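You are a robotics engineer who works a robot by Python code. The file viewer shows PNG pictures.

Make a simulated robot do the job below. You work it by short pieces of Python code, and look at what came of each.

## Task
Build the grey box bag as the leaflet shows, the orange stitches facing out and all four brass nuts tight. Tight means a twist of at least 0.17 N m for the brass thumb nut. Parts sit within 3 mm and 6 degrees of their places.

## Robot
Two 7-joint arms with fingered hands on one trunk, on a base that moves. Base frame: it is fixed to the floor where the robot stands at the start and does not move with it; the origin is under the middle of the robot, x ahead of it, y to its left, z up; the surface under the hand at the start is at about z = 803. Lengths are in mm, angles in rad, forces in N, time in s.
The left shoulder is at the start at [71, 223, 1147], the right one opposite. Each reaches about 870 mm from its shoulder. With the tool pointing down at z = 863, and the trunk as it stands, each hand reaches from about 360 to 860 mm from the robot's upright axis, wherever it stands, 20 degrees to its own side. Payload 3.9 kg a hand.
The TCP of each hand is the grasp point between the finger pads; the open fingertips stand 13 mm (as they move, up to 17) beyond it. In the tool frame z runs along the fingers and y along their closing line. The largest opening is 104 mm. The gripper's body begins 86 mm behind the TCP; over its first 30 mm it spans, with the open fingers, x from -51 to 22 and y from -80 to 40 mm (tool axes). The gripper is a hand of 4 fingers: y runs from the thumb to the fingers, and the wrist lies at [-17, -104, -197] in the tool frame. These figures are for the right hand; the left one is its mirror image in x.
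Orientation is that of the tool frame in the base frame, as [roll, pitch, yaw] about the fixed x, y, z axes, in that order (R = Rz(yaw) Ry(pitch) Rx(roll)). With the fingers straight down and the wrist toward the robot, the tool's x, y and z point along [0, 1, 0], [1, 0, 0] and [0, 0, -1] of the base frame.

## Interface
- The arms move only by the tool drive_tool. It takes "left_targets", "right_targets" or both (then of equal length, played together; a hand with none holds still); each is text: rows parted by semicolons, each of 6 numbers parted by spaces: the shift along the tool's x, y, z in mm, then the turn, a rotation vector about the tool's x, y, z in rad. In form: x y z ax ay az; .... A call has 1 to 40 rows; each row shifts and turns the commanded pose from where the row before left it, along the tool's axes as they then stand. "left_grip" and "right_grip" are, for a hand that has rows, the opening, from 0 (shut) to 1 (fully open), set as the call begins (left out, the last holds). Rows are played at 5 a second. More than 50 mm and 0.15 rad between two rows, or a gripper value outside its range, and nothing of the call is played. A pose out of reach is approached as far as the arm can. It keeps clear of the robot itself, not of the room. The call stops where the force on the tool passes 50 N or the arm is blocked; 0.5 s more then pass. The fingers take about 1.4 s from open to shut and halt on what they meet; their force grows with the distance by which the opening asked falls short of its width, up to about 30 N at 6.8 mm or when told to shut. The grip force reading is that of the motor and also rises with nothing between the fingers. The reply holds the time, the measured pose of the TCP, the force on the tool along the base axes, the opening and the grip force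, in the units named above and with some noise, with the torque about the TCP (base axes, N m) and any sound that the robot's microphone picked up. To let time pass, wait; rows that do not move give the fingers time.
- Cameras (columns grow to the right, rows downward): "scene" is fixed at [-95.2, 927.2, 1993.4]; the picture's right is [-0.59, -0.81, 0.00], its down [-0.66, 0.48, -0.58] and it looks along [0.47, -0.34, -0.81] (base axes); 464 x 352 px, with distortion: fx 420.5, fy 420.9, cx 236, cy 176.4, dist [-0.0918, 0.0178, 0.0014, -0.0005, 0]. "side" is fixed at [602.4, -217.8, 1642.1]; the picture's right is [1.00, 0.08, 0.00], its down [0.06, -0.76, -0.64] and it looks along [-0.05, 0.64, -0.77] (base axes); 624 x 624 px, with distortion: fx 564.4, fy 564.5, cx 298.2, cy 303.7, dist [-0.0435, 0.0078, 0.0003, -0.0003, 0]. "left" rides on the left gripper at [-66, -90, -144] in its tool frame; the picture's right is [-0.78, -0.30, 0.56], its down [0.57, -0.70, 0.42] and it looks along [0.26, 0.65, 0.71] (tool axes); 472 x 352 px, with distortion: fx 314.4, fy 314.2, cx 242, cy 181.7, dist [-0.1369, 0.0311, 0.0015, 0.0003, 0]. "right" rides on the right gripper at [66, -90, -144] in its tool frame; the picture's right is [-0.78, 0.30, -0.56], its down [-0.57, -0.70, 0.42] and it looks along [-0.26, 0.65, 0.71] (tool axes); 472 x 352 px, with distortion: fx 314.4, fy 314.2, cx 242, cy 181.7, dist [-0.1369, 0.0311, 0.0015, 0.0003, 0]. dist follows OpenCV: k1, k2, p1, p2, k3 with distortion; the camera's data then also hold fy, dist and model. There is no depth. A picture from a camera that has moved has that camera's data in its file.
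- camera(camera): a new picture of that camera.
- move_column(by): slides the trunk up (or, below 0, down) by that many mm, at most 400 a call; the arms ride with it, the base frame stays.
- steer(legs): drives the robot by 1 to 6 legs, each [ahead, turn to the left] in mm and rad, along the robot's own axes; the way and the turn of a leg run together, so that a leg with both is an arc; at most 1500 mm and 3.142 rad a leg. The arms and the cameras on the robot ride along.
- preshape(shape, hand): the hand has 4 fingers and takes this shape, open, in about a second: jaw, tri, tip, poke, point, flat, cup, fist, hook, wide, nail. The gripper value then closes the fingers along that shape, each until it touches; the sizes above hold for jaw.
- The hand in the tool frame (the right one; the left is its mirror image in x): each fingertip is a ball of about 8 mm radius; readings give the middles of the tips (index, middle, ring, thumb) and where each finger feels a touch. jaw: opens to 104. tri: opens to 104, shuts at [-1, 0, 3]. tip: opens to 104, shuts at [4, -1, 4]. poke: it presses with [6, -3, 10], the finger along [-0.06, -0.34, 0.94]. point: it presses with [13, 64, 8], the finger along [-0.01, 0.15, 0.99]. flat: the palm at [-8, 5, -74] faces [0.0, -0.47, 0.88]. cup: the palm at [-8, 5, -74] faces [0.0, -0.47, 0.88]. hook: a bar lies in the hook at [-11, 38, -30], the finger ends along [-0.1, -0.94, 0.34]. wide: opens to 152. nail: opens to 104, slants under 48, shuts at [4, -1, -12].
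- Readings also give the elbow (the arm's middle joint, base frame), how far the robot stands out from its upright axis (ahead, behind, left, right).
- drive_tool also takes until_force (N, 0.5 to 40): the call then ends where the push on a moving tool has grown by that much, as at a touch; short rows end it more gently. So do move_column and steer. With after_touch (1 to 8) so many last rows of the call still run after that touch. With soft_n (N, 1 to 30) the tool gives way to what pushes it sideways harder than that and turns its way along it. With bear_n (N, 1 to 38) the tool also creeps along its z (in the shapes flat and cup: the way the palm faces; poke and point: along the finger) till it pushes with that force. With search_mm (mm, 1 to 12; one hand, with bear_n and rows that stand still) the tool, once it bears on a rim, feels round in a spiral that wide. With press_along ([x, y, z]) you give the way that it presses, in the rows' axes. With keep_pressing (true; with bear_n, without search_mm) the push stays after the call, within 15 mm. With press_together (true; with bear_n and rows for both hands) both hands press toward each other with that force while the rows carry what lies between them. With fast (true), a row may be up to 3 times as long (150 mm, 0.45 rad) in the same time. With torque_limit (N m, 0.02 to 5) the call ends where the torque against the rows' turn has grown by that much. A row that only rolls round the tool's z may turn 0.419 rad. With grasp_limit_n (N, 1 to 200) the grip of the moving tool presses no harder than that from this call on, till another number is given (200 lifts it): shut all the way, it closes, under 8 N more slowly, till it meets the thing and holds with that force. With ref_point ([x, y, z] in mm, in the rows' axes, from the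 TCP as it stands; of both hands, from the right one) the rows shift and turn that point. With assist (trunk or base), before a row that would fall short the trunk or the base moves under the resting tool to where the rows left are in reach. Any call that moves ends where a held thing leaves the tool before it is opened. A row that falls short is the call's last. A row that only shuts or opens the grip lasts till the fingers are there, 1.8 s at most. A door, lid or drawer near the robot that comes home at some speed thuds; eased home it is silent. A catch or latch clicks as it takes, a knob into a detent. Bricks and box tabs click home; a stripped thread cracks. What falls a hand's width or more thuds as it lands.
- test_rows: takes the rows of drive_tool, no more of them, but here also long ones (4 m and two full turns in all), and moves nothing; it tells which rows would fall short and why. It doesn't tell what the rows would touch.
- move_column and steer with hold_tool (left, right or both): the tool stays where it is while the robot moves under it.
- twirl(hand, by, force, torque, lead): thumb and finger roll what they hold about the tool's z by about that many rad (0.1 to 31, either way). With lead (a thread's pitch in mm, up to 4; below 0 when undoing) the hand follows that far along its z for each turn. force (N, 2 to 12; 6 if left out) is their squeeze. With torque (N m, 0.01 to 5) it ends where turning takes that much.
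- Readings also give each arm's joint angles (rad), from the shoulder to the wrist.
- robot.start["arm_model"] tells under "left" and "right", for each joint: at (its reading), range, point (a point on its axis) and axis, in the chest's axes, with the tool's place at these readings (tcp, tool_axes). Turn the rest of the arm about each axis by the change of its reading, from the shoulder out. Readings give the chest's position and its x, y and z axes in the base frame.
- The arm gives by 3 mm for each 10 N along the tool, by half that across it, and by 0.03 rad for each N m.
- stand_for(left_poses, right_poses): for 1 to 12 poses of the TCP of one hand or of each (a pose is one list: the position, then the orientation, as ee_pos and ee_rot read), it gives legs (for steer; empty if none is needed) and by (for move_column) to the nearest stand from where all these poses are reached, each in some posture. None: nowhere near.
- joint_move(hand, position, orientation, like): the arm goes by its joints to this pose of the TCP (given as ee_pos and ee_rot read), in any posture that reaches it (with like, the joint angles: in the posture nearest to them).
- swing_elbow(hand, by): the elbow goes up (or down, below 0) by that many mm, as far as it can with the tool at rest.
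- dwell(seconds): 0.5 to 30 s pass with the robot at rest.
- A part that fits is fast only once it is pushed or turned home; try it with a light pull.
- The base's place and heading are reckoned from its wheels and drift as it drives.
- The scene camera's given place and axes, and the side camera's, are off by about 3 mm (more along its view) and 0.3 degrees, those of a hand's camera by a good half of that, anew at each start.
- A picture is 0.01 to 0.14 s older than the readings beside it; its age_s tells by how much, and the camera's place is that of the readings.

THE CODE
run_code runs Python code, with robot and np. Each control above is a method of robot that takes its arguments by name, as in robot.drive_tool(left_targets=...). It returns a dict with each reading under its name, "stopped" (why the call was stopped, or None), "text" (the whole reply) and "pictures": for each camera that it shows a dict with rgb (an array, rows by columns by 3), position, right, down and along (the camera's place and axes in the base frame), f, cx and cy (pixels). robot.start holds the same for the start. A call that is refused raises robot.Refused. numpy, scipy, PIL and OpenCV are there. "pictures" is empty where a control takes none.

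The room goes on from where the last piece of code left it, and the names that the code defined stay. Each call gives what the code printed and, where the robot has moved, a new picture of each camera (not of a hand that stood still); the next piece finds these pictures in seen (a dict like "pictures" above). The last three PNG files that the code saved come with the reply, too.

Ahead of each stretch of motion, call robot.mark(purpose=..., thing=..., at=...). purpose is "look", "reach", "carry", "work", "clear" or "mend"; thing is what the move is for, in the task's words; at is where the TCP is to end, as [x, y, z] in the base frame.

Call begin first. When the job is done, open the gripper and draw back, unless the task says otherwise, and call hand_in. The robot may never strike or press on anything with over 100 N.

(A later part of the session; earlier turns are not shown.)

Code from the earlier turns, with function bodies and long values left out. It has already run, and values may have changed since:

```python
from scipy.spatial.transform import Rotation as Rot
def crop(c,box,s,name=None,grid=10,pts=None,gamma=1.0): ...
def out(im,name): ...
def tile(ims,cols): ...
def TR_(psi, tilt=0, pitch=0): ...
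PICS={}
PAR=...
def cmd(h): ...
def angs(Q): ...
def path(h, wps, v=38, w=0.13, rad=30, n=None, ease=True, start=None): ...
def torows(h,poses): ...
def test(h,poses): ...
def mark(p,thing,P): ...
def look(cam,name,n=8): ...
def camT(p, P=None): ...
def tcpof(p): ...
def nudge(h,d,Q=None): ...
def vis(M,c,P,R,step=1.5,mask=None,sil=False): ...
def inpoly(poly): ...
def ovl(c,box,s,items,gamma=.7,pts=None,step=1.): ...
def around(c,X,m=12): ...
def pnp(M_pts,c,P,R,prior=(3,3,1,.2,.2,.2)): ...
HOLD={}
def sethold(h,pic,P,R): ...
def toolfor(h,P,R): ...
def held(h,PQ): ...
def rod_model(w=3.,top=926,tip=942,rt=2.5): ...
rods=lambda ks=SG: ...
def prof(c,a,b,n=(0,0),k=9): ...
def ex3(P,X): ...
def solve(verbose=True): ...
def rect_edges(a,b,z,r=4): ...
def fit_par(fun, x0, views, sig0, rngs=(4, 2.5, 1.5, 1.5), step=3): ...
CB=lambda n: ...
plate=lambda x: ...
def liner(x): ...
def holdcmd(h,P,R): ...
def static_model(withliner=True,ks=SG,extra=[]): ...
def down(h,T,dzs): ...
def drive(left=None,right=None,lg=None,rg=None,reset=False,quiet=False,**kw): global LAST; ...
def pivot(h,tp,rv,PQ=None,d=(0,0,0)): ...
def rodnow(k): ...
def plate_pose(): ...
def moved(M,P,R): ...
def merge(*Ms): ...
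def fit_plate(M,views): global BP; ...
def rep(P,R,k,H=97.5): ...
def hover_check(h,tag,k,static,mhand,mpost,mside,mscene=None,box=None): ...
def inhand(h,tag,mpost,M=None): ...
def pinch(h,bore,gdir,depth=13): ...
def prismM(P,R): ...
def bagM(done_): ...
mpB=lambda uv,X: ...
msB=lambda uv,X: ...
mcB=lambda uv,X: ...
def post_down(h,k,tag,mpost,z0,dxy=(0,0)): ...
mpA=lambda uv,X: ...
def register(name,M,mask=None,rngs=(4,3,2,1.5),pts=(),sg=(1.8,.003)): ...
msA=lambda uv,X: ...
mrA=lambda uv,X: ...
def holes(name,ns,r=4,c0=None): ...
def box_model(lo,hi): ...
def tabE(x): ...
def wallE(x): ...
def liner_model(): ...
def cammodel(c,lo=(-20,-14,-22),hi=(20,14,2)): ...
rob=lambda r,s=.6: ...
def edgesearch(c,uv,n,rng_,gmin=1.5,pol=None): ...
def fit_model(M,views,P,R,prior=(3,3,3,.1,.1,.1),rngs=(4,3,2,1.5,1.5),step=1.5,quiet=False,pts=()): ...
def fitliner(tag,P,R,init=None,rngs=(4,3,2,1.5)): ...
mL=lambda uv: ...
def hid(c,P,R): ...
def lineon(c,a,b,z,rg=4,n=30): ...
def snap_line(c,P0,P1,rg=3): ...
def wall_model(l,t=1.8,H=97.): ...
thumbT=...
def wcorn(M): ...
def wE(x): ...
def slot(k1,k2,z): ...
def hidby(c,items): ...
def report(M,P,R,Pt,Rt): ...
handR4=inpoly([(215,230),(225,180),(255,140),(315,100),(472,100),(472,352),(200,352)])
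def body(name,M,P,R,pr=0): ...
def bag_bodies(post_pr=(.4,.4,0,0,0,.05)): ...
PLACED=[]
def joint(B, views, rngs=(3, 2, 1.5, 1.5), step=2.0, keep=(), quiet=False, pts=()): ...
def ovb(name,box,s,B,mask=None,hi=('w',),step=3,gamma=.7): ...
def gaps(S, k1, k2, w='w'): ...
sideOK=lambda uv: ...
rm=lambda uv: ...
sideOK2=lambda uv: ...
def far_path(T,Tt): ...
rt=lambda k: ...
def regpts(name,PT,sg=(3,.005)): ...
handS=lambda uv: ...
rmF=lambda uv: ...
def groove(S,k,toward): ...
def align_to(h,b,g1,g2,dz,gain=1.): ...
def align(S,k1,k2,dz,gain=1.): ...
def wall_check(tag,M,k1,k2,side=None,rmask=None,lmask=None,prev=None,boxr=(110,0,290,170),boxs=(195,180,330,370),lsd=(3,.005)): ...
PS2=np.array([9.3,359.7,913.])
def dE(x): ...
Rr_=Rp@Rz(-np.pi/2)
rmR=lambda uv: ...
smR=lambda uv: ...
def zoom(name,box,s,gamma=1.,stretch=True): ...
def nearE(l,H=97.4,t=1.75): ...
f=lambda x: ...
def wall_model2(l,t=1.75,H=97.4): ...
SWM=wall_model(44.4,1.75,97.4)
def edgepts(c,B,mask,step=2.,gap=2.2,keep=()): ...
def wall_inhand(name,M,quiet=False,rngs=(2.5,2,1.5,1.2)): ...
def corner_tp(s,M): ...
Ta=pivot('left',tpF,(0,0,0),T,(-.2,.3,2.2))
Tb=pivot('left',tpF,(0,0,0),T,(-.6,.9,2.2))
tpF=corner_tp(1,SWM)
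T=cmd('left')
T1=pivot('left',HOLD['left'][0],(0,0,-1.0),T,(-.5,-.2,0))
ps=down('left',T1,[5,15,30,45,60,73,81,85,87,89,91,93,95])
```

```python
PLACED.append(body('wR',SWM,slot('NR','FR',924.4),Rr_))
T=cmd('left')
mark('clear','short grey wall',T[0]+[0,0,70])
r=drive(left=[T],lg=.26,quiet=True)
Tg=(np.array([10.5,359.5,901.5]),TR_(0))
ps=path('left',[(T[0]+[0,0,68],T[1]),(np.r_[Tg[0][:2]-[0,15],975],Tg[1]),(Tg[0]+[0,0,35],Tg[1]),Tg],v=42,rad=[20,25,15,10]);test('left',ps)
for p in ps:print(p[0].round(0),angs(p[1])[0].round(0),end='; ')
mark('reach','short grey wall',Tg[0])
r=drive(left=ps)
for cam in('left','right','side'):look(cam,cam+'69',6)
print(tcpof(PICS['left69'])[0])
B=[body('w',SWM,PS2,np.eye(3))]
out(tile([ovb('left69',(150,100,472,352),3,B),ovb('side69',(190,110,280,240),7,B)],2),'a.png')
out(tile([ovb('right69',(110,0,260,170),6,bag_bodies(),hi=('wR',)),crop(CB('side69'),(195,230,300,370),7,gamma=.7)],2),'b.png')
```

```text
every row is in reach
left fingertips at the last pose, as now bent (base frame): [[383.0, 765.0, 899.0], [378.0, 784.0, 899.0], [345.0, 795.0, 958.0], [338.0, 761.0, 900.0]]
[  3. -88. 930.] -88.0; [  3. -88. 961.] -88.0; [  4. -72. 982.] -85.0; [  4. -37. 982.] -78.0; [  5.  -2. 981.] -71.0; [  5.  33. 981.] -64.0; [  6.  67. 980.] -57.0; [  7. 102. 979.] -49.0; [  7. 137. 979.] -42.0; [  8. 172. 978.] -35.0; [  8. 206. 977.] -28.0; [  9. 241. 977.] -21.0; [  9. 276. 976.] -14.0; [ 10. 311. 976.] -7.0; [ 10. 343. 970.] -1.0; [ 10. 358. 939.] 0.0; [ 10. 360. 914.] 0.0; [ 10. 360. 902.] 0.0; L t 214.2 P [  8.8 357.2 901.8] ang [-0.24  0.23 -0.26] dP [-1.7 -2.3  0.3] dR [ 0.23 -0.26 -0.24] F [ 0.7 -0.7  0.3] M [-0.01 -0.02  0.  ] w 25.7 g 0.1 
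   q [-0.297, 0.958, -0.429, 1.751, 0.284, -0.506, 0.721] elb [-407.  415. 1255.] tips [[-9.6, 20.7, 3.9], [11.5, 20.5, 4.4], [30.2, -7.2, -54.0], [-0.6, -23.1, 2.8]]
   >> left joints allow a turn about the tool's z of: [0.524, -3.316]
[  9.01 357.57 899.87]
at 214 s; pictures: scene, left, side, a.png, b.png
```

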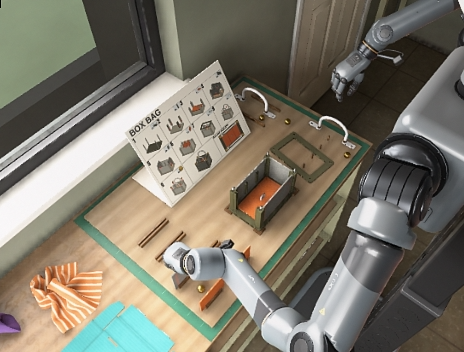

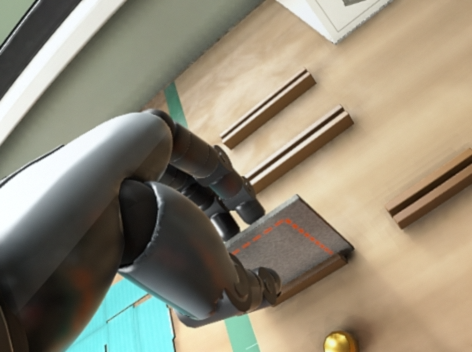

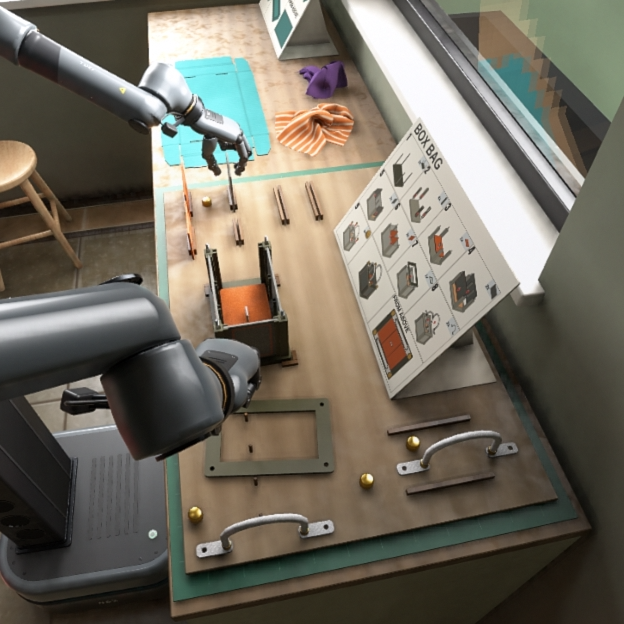

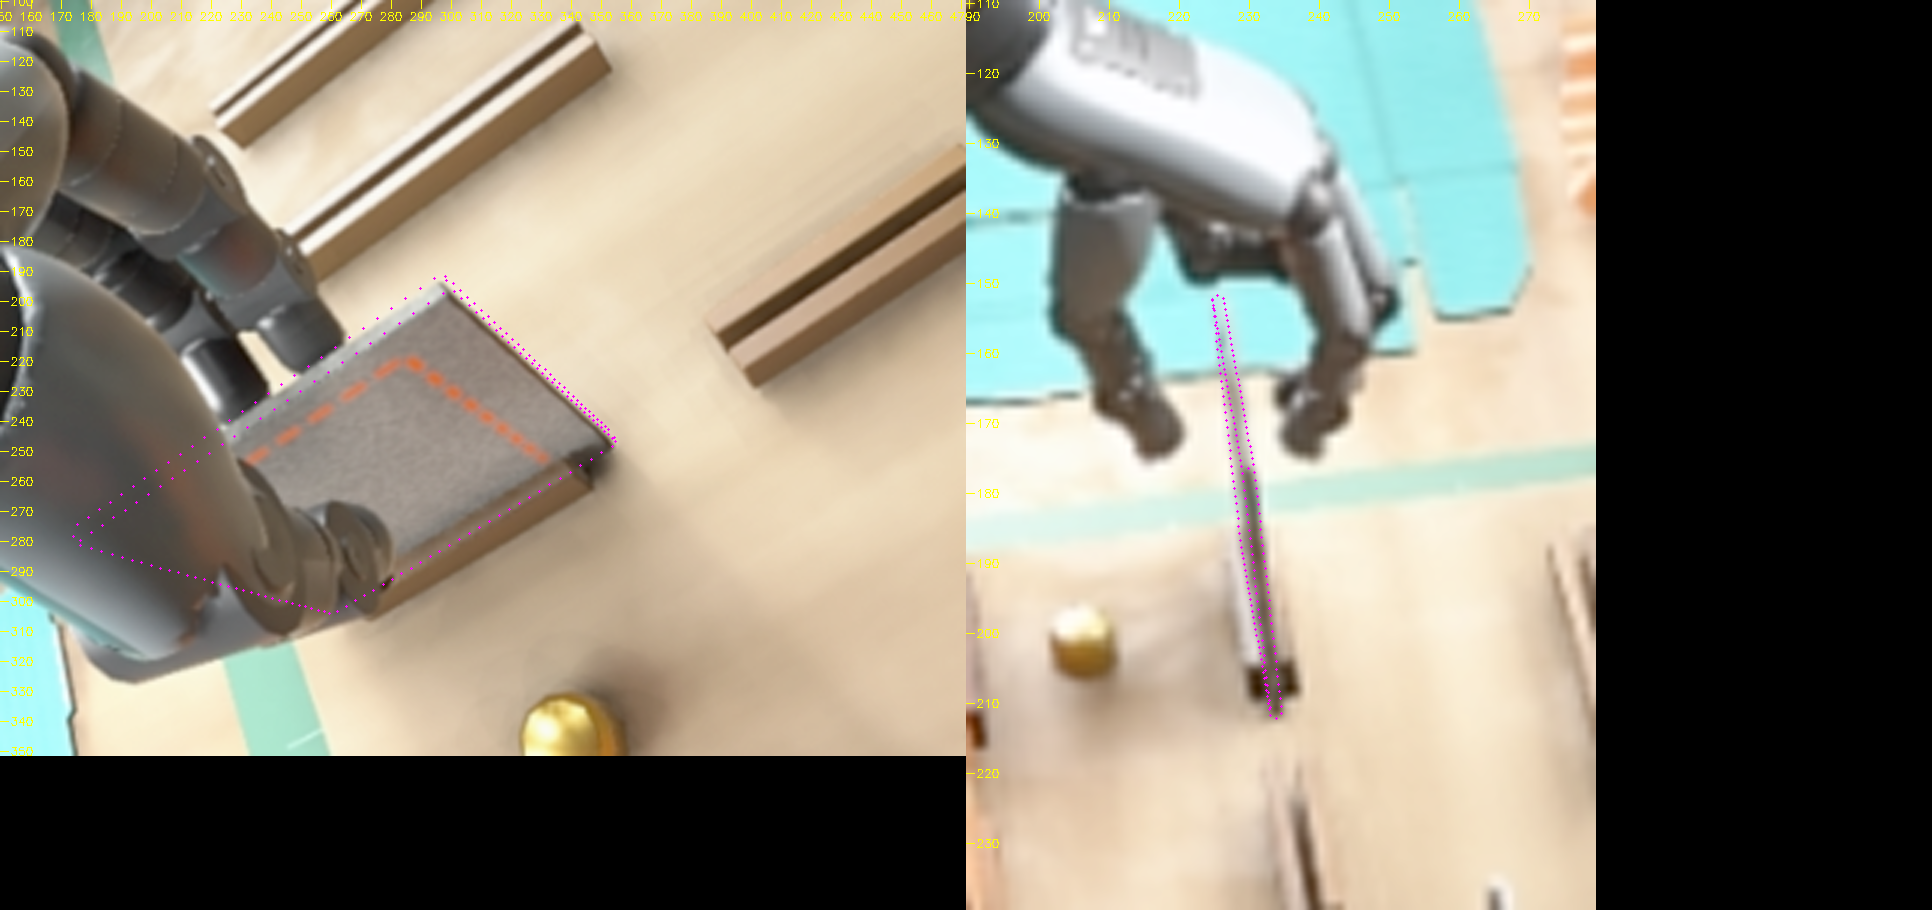

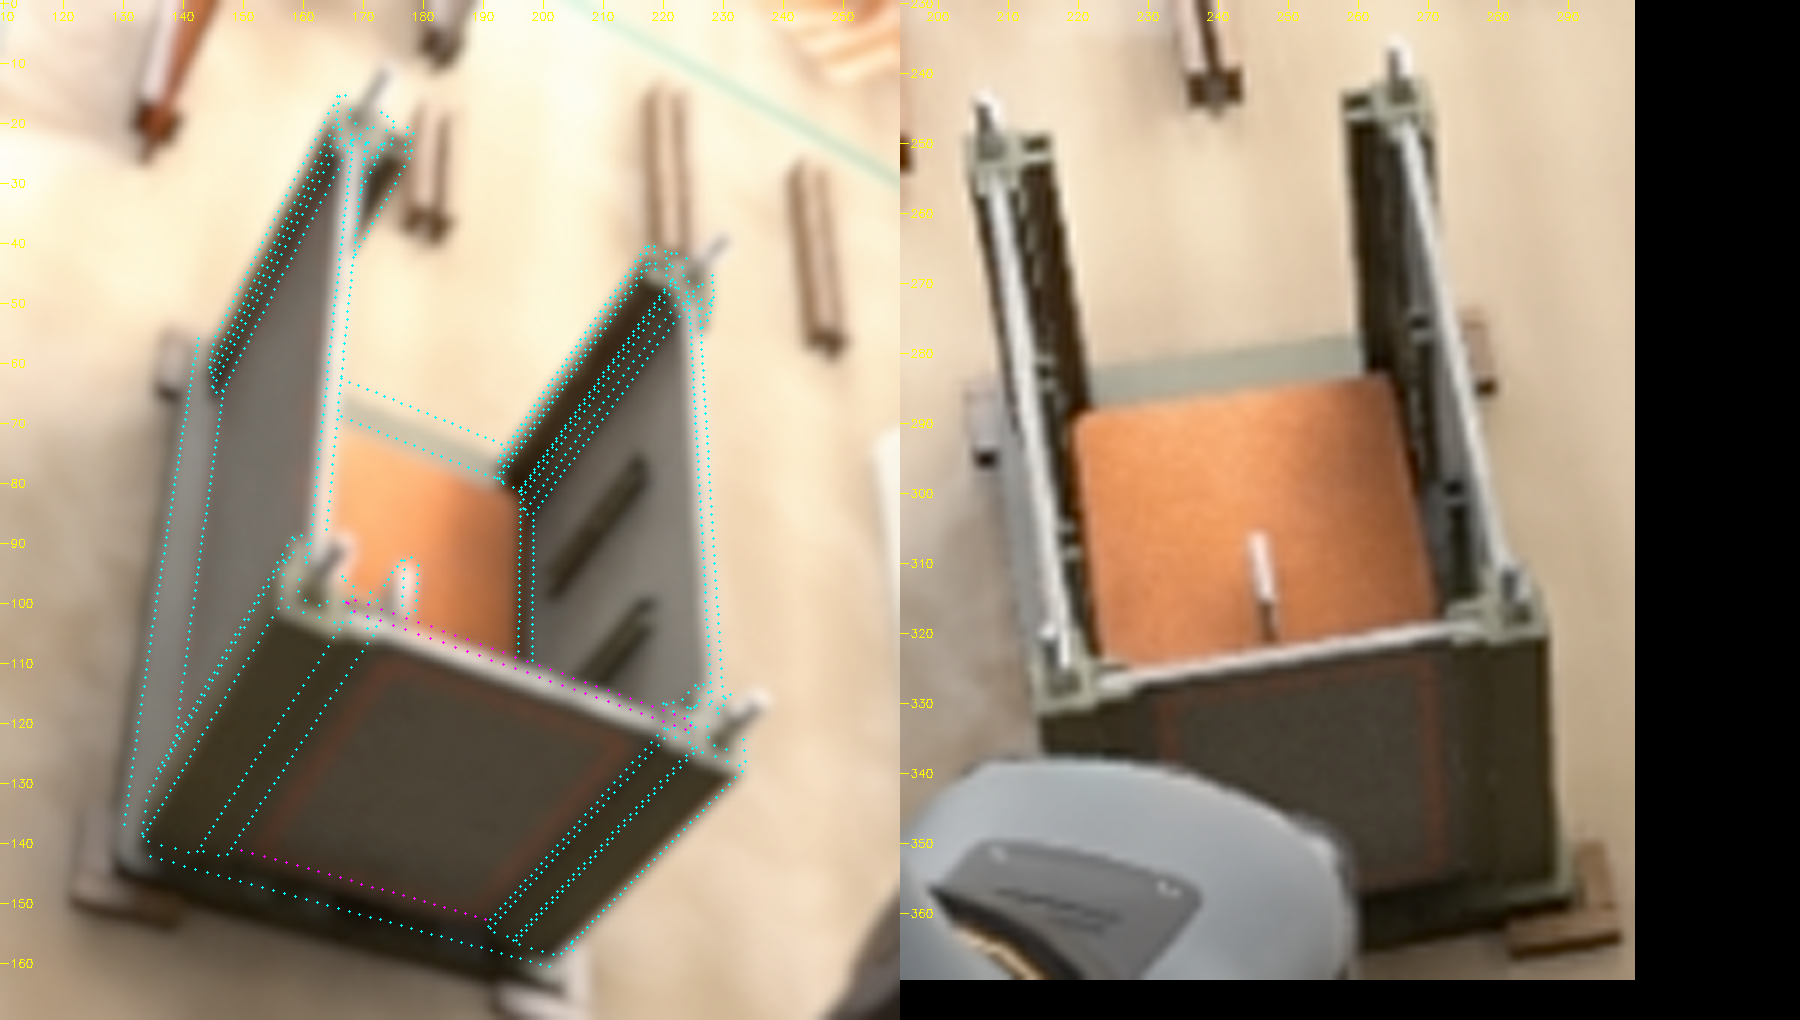

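```python
T=nudge('left',np.array([2.3,2.2,0]))
r=drive(left=[T],quiet=True)
r=drive(left=[T],lg=0,grasp_limit_n=14)
assert r['left_grasp_force']>10
HOLD['left']=(np.array([.6,-2.4,-12.5]),TR_(0).T@Rot.from_rotvec(np.radians([0,2.6,0])).as_matrix())
tiltR=Rot.from_euler('y',2.5,degrees=True).as_matrix()
Pw=slot('NL','FL',924.5+97.4+10)+[97.4*np.sin(np.radians(2.5)),0,0];Tt=toolfor('left',Pw,tiltR@Rr_);Tt=(Tt[0]+[3,1.5,0],Tt[1]);print(Tt[0],angs(Tt[1]))
T=cmd('left');s0=(T[0]+[0,0,6],T[1])
ps=[s0]+path('left',[(T[0]+[0,0,36],T[1]),(np.array([12,330,1030.]),TR_(-10)),(np.r_[Tt[0][:2]+[0,12],1042],Tt[1]),Tt],v=40,w=.14,rad=[10,30,15,10],start=s0)
for p in ps:print(p[0].round(0),angs(p[1])[0].round(0),end='; ')
t=robot.test_rows(left_targets=torows('left',ps+down('left',Tt,[40,80,112])))['text'];print(t)
assert 'every row' in t
mark('carry','short grey wall',Tt[0]-[0,0,107])
r=drive(left=ps)
for cam in('left','right','side'):look(cam,cam+'70',6)
P,R=wall_inhand('left70',SWM,rngs=(4,3,2,1.5));print(P,np.degrees(Rot.from_matrix(TR_(0)@R).as_rotvec()))
Pw_,Rw_=tcpof(PICS['left70'])[0]+tcpof(PICS['left70'])[1]@P,tcpof(PICS['left70'])[1]@R;B=bag_bodies()+[body('w',SWM,Pw_,Rw_,(3,3,3,.03,.03,.03))];print(Pw_)
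out(tile([ovb('right70',(110,0,290,170),5,B),ovb('side70',(185,160,320,350),5,B)],2),'a.png');out(ovb('left70',(150,100,472,352),5,B),'b.png')
```

```text
L t 216.3 P [ 11.9 359.7 900.8] ang [-0.13  0.23 -0.26] dP [-0.9 -2.  -0.7] dR [ 0.23 -0.26 -0.13] F [ 0.4 -0.9  0.5] M [-0.03 -0.02  0.01] w 0.0 g 14.2 
   q [-0.288, 0.965, -0.429, 1.744, 0.298, -0.503, 0.717] elb [-405.  419. 1256.] tips [[-6.7, 4.5, 4.0], [11.2, 4.8, 2.8], [29.9, -6.9, -58.8], [0.0, -11.0, 2.5]]
   >> left_mean force: [0.1, -0.13, 0.21]
   >> left_touch: [[-7.3, -1.0, 4.0], [10.8, -0.1, 3.4], -, [0.3, -5.2, 3.2]]
   >> right_mean force: [-0.04, 0.16, 0.18]
   >> left joints allow a turn about the tool's z of: [0.349, -3.316]
[   4.51   87.54 1019.56] [-89.67  -2.5   -2.59]
[ 13. 362. 908.] -0.0; [ 13. 362. 923.] 0.0; [ 13. 357. 952.] -2.0; [ 12. 344. 989.] -6.0; [  12.  330. 1021.] -10.0; [  11.  309. 1031.] -17.0; [  11.  287. 1032.] -25.0; [  10.  264. 1033.] -33.0; [   9.  241. 1035.] -41.0; [   8.  218. 1036.] -49.0; [   8.  196. 1037.] -56.0; [   7.  173. 1038.] -64.0; [   6.  150. 1039.] -72.0; [   5.  127. 1041.] -80.0; [   5.  106. 1042.] -87.0; [   5.   93. 1030.] -90.0; [   5.   88. 1020.] -90.0; every row is in reach
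left fingertips at the last pose, as now bent (base frame): [[421.0, 498.0, 905.0], [439.0, 502.0, 906.0], [455.0, 522.0, 966.0], [424.0, 514.0, 905.0]]
L t 220.2 P [   1.9   86.1 1021.1] ang [-89.98  -2.41  -2.38] dP [-2.6 -1.4  1.5] dR [ 0.21 -0.09 -0.31] F [-0.2  0.1 -0.1] M [ 0.02  0.03 -0.02] w 0.0 g 14.0 
   q [0.487, 1.11, -0.901, 2.026, 1.576, -0.906, -0.827] elb [-225.  421. 1315.] tips [[-7.1, 2.3, 3.6], [11.0, 6.4, 2.3], [29.9, -4.3, -64.8], [0.0, -11.0, 2.5]]
   >> left_touch: [[-6.6, -2.0, 4.4], [11.7, 0.2, 2.9], -, [-0.3, -4.9, 2.6]]
   >> left joints allow a turn about the tool's z of: [2.967, -2.967]
fit dx [ 0.58  0.17 -0.08] drot [ 0.59 -0.41  2.54] med [0.44] sd [0.22 0.48 0.77 0.21 0.2  0.28]
[  1.18  -2.23 -12.58] [-0.35  3.19 -2.55]
[   2.9    87.7  1033.87]
at 220 s; pictures: scene, left, side, a.png, b.png
```

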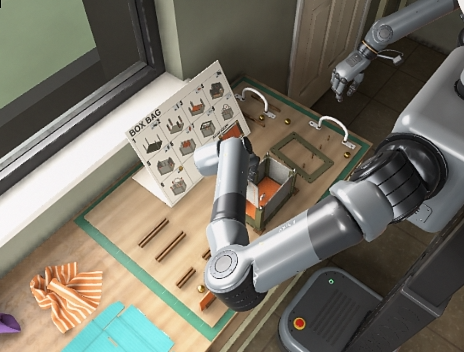

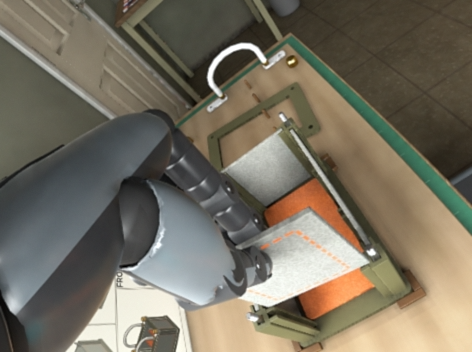

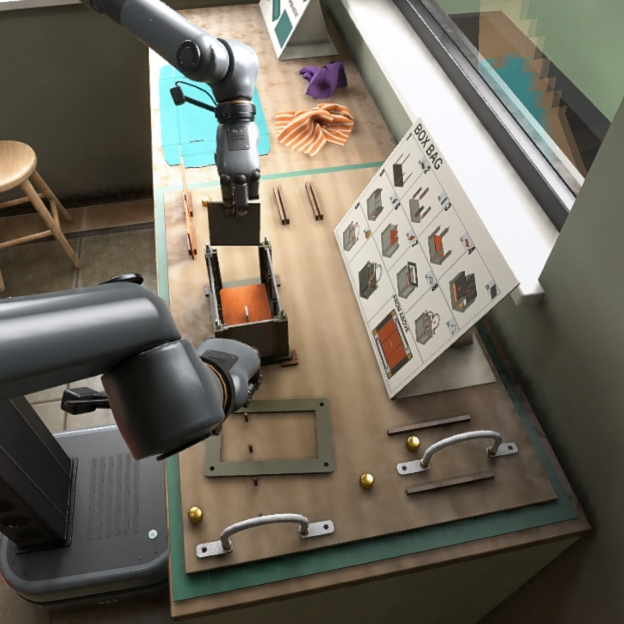

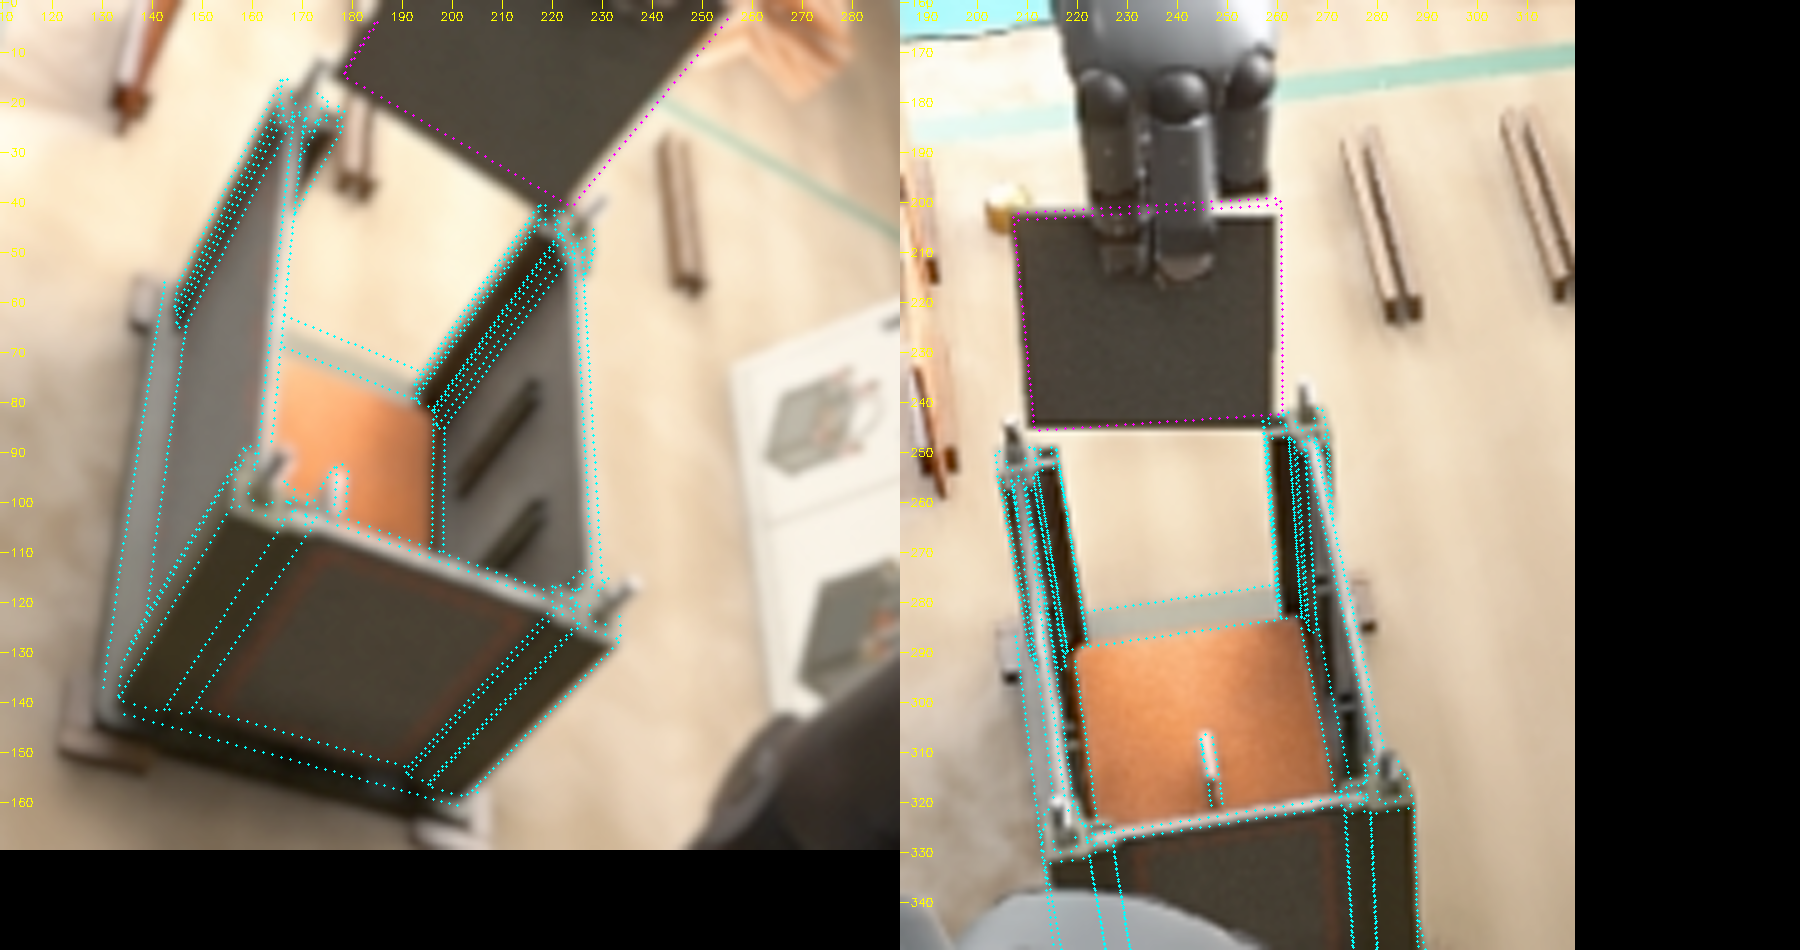

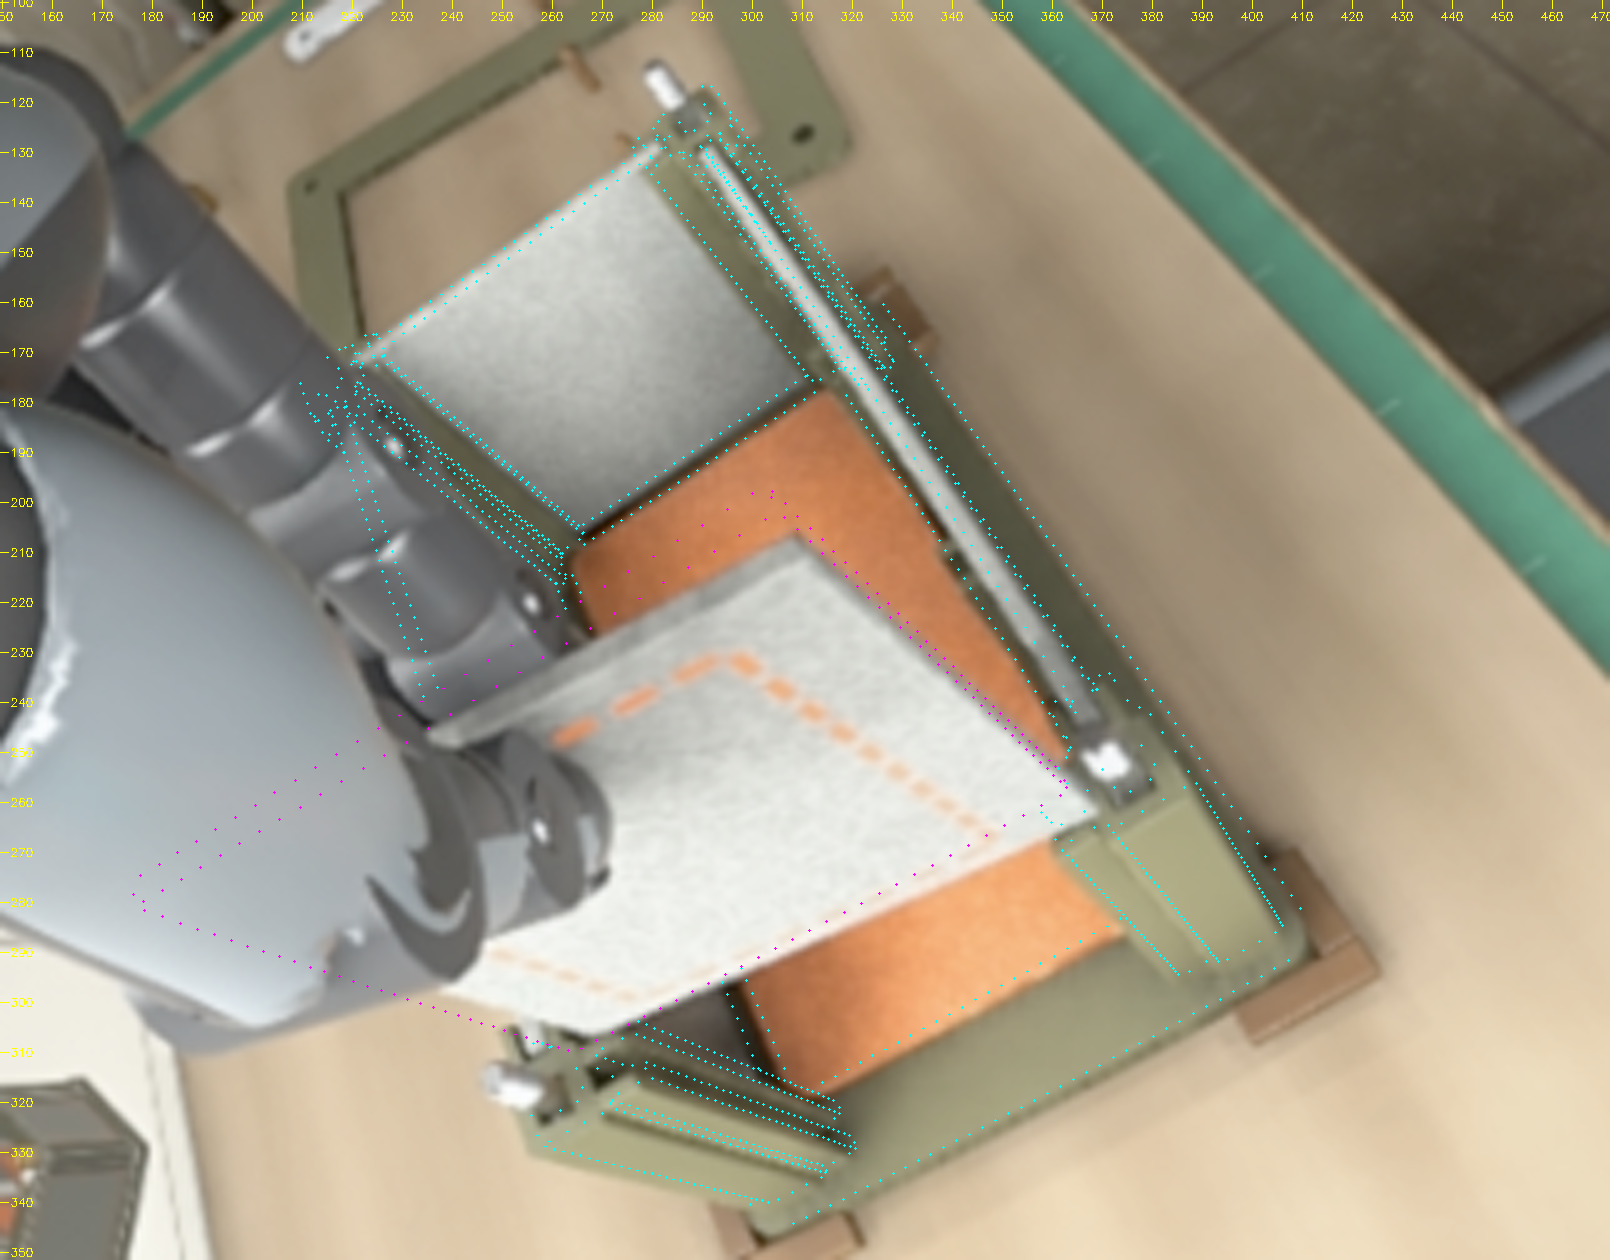

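```python
def inhand_pts(name,M,cn,P0=None):
    c=camT(PICS[name]);lo,hi=M['B'][0];t,l,H=hi[0],hi[1],-lo[2]
    P,R=pnp([(c,X,np.array(uv,float)) for X,uv in zip([(-t,-l,0),(-t,-l,-H),(-t,l,-H),(-t,l,0)],cn) if uv is not None],c,*HOLD['left'],prior=(1.5,1.5,1.5,.15,.15,.15))
    HOLD['left']=(P,R);P,R=wall_inhand(name,M,rngs=(2,1.5,1.2));HOLD['left']=(P,R);print(P,np.degrees(Rot.from_matrix(TR_(0)@R).as_rotvec()))
inhand_pts('left70',SWM,[(310.5,212),(369,262),(268,307)])
regpts('left70',[(rt('NL'),np.array([369,249.5])),(rt('FL'),np.array([249,315.5])),(rt('NR'),np.array([280.5,114.]))],sg=(3,.003))
Pw_,Rw_=held('left',tcpof(PICS['left70']));B=bag_bodies((.4,.4,0,0,0,.03))+[body('w',SWM,Pw_,Rw_,(3,3,3,.03,.03,.03))];print(Pw_)
rmL=lambda uv:~handR4(uv)
smL=lambda uv:~inpoly([(220,150),(262,150),(260,200),(248,219),(222,219)])(uv)&~inpoly([(190,340),(225,335),(262,348),(262,420),(190,420)])(uv)
PAR['n:right70']=np.array([0,.3,1,.004,-.002,.003])
S=joint(B,[('left70',lambda uv:~thumbT(uv),1,(4,.005)),('right70',rmL,.8,(2,.005)),('side70',smL,1.2,(.3,.0003))],keep=('w',),rngs=(3,2.5,2,1.5,1.5));g=gaps(S,'NL','FL')
out(tile([ovb('right70',(110,0,290,170),5,S),ovb('side70',(185,160,320,350),5,S)],2),'a.png');out(ovb('left70',(190,100,430,352),5,S),'b.png')
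```

```text
fit dx [-0.1   0.05  0.33] drot [ 0.1  -0.19 -0.06] med [0.11] sd [0.19 0.37 0.69 0.13 0.16 0.18]
[  0.92  -4.64 -10.58] [-1.87  2.59 -6.97]
regpts [-1.16 -2.77  1.5   0.02  0.07  0.19] [-0.19 -0.9   0.06  0.75  0.17  0.27]
[   0.85   87.97 1033.15]
   FL [ 0.02 -0.87  0.    0.    0.    0.2 ]
   FR [-0.01  0.23  0.    0.    0.    0.87]
   NL [0.13 0.06 0.   0.   0.   0.11]
   NR [ 0.06  0.02  0.    0.    0.   -3.14]
   w [ 0.06  0.11 -1.75 -0.27 -0.34 -0.36]
   left70 [-0.94 -2.86 -2.06  0.   -0.15 -0.11] med 0.35 [('w', 152, 0.22)]
   right70 [-0.56 -0.69 -0.56  0.35  0.04 -0.11] med 0.44 [('w', 115, 0.19)]
   side70 [-0.15 -0.14 -0.05 -0.01 -0.    0.01] med 0.28 [('w', 166, 0.11)]
   NL corner minus groove middle (u,v,z) [-4.25  4.68 12.51]  end gap -2.30
   FL corner minus groove middle (u,v,z) [-3.74 -5.31  6.93]  end gap 5.70
   wall rot [ -3.77  -0.36 -97.21]
at 220 s; pictures: a.png, b.png
```

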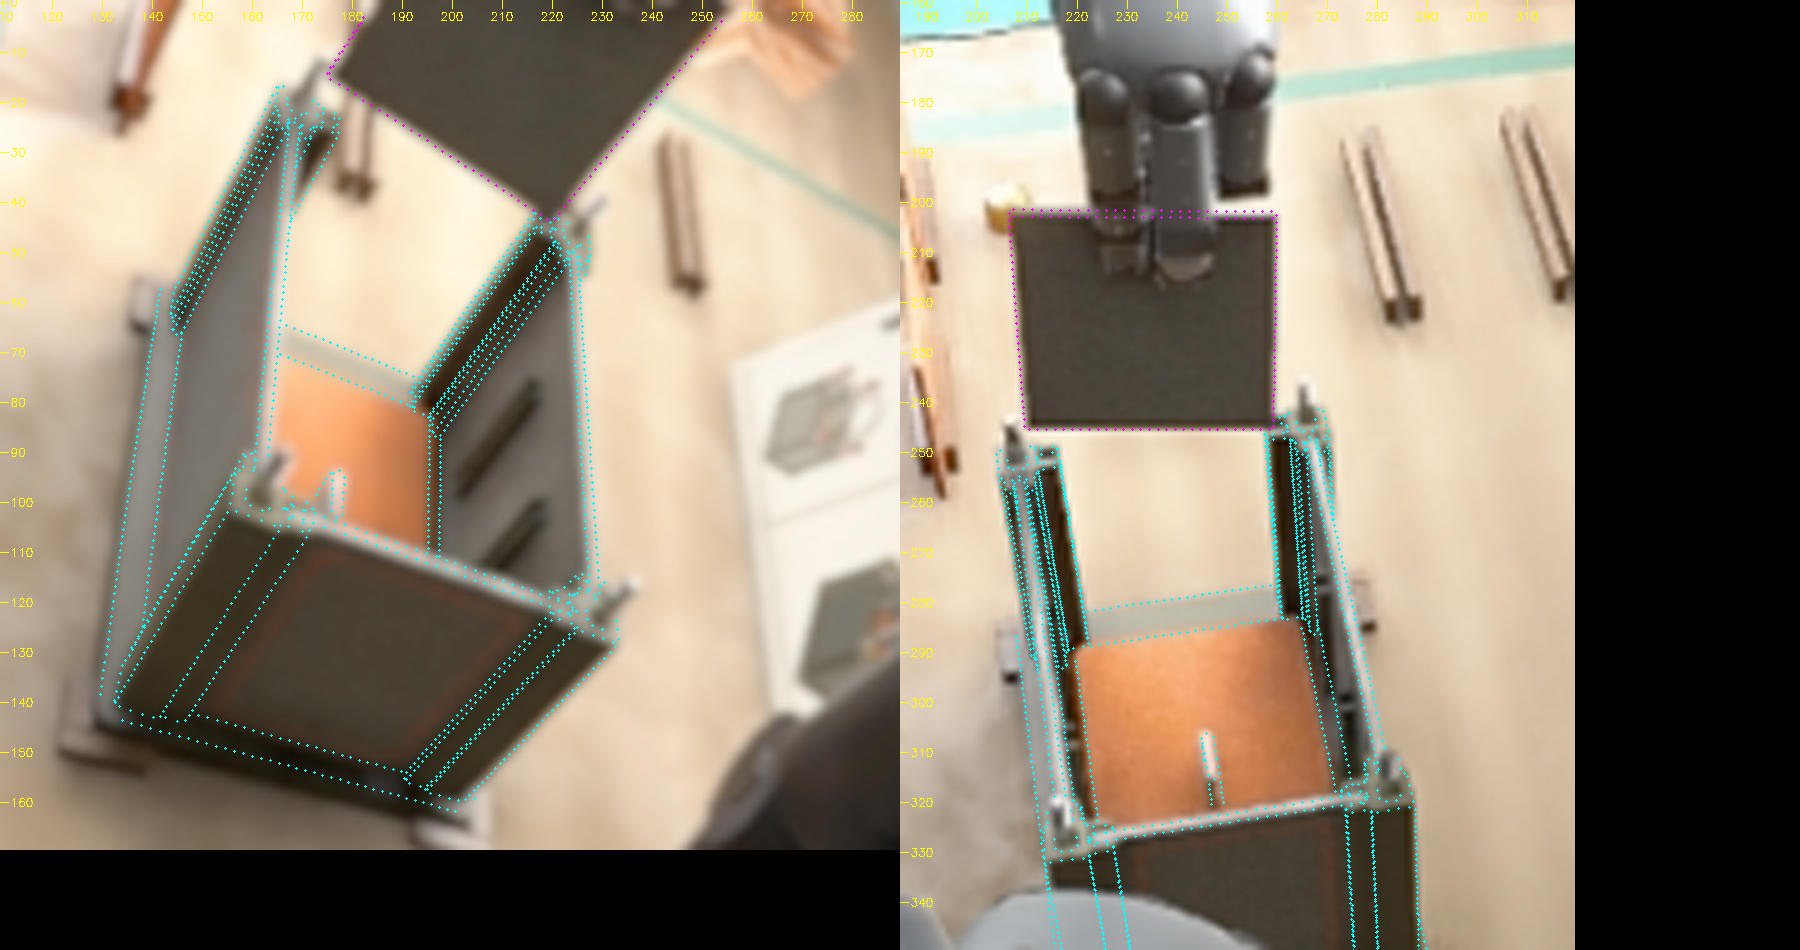

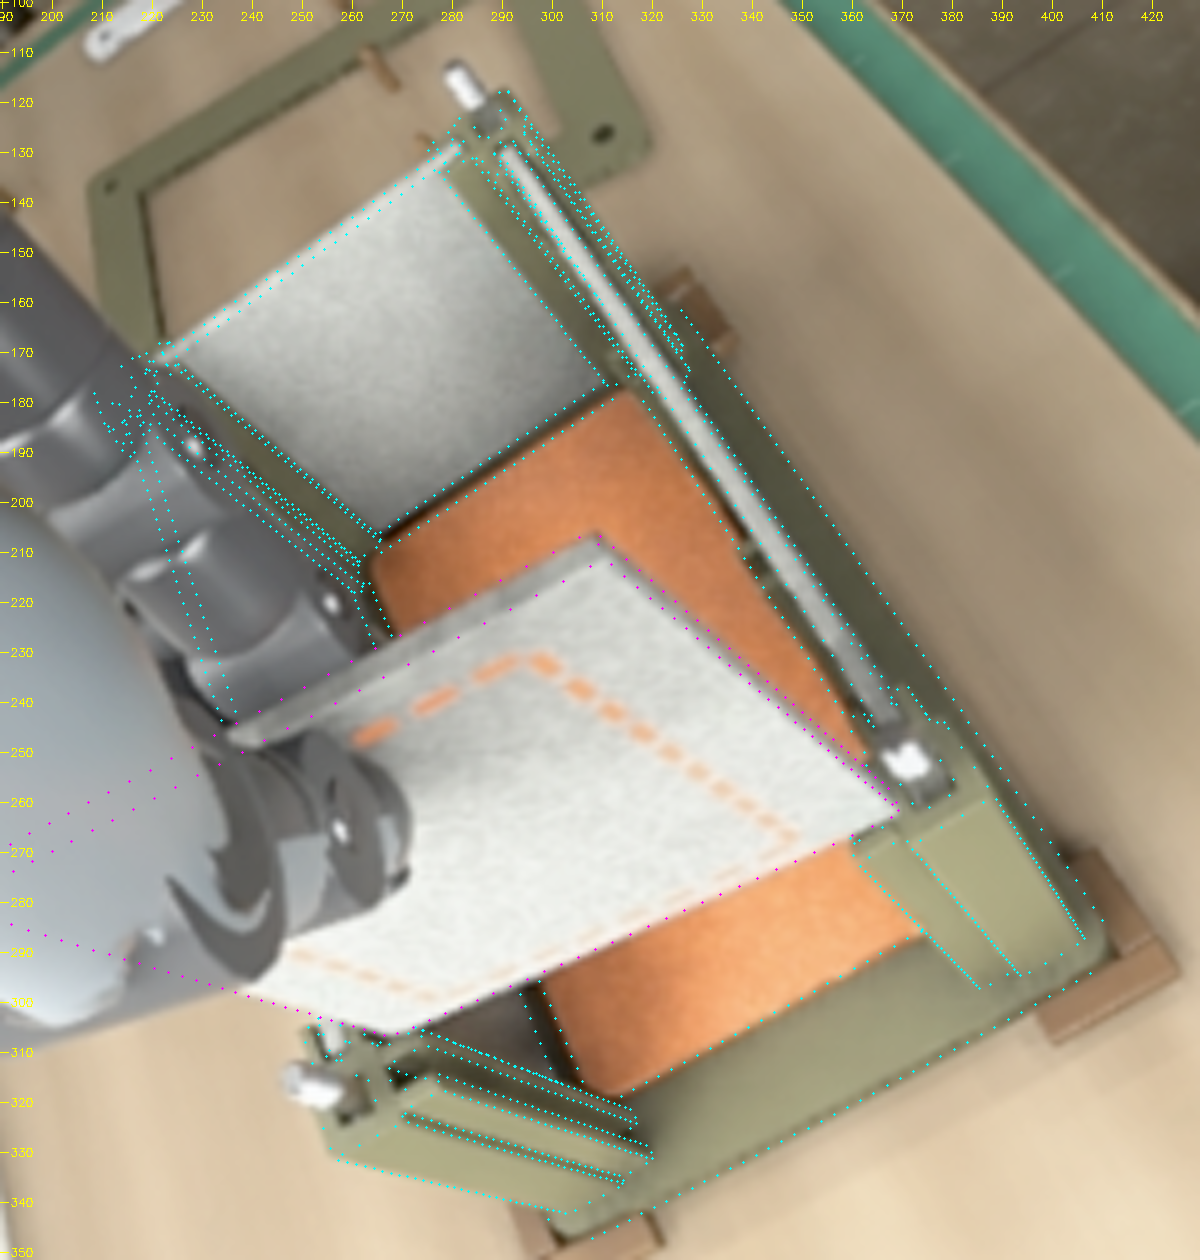

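```python
def align_to(h,b,g1,g2,dz,gain=1.,tilt=0,along=0):
    # g1 is the groove whose corner goes first; dz is that corner's height
    lo,hi=b['M']['B'][0];y=(g1-g2);y[2]=0;y/=np.linalg.norm(y);e=y.copy();y=y*np.sign(y@b['R'][:,1]);Rt=np.c_[np.cross(y,[0,0,1]),y,[0,0,1]]
    Rt=Rot.from_rotvec(np.cross([0,0,1],e)*np.radians(tilt)).as_matrix()@Rt
    bot=b['P']+b['R']@[0,0,lo[2]];tg=(g1+g2)/2+[0,0,dz+hi[1]*np.sin(np.radians(tilt))]+e*along;rv=np.degrees(Rot.from_matrix(Rt@b['R'].T).as_rotvec())
    print('shift',tg-bot,'turn',rv);d=(tg-bot)*[gain,gain,1]
    return pivot(h,HOLD[h][0]+HOLD[h][1]@[0,0,lo[2]],rv*gain,None,d)
def align(S,k1,k2,dz,gain=1.,tilt=0):b=S['w'];return align_to('left',b,groove(S,k1,b['P']),groove(S,k2,b['P']),dz,gain,tilt)
_bb=bag_bodies
def bag_bodies(post_pr=(.4,.4,0,0,0,.03)):return _bb(post_pr)
T1=align(S,'FL','NL',3.0,tilt=2.8)
r=drive(left=path('left',[T1],v=7,w=.05,n=3))
smL=lambda uv:~inpoly([(218,150),(268,150),(266,202),(254,223),(222,223)])(uv)&~inpoly([(190,340),(225,335),(262,348),(262,420),(190,420)])(uv)
S,g=wall_check('71',SWM,'FL','NL',side=smL,rmask=rmL,prev='70',boxs=(185,160,320,350))
out(tile([ovb('left71',(345,230,395,280),12,S,step=1.5),ovb('left71',(240,290,290,340),12,S,step=1.5),zoom('left71',(345,230,395,280),12,.8),zoom('left71',(240,290,290,340),12,.8)],2),'b.png')
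```

```text
shift [ 4.    0.32 -4.55] turn [ 0.3  -1.    6.76]
L t 221.1 P [   6.7   88.6 1015.9] ang [-83.15  -1.49  -2.04] dP [-1.   0.6  0.8] dR [ 0.32  0.04 -0.2 ] F [ 0.1  0.1 -0.3] M [ 0.   -0.03  0.01] w 0.0 g 13.9 
   q [0.45, 1.126, -0.906, 2.058, 1.464, -0.822, -0.684] elb [-239.  423. 1309.] tips [[-7.1, 2.3, 3.6], [11.0, 6.4, 2.3], [29.9, -4.3, -64.8], [0.0, -11.0, 2.5]]
   >> left_touch: [[-6.7, -2.2, 3.6], [11.6, -0.3, 2.9], -, [0.0, -5.6, 3.2]]
   >> left joints allow a turn about the tool's z of: [3.142, -2.793]
in hand change [-0.08  0.2   0.31] [0.09 0.08 0.01]
   FL [0.44 0.46 0.   0.   0.   0.03]
   FR [0.14 0.29 0.   0.   0.   0.55]
   NL [ 0.31  0.81  0.    0.    0.   -0.25]
   NR [ 0.25  0.1   0.    0.    0.   -3.22]
   w [-1.07 -0.46  1.81 -0.23 -0.13  0.26]
   left71 [-1.84 -2.73 -0.13 -0.24 -0.14 -0.23] med 0.38 [('w', 182, 0.24)]
   right71 [-0.66 -0.75 -0.47  0.35 -0.07 -0.01] med 0.43 [('w', 125, 0.17)]
   side71 [-0.06 -0.12 -0.   -0.   -0.    0.  ] med 0.27 [('w', 202, 0.2)]
   FL corner minus groove middle (u,v,z) [1.66 2.02 2.19]  end gap 0.23
   NL corner minus groove middle (u,v,z) [0.62 2.05 6.3 ]  end gap 2.52
   wall rot [ -2.78   0.12 -90.02]
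at 221 s; pictures: scene, left, side, a.png, b.png
```

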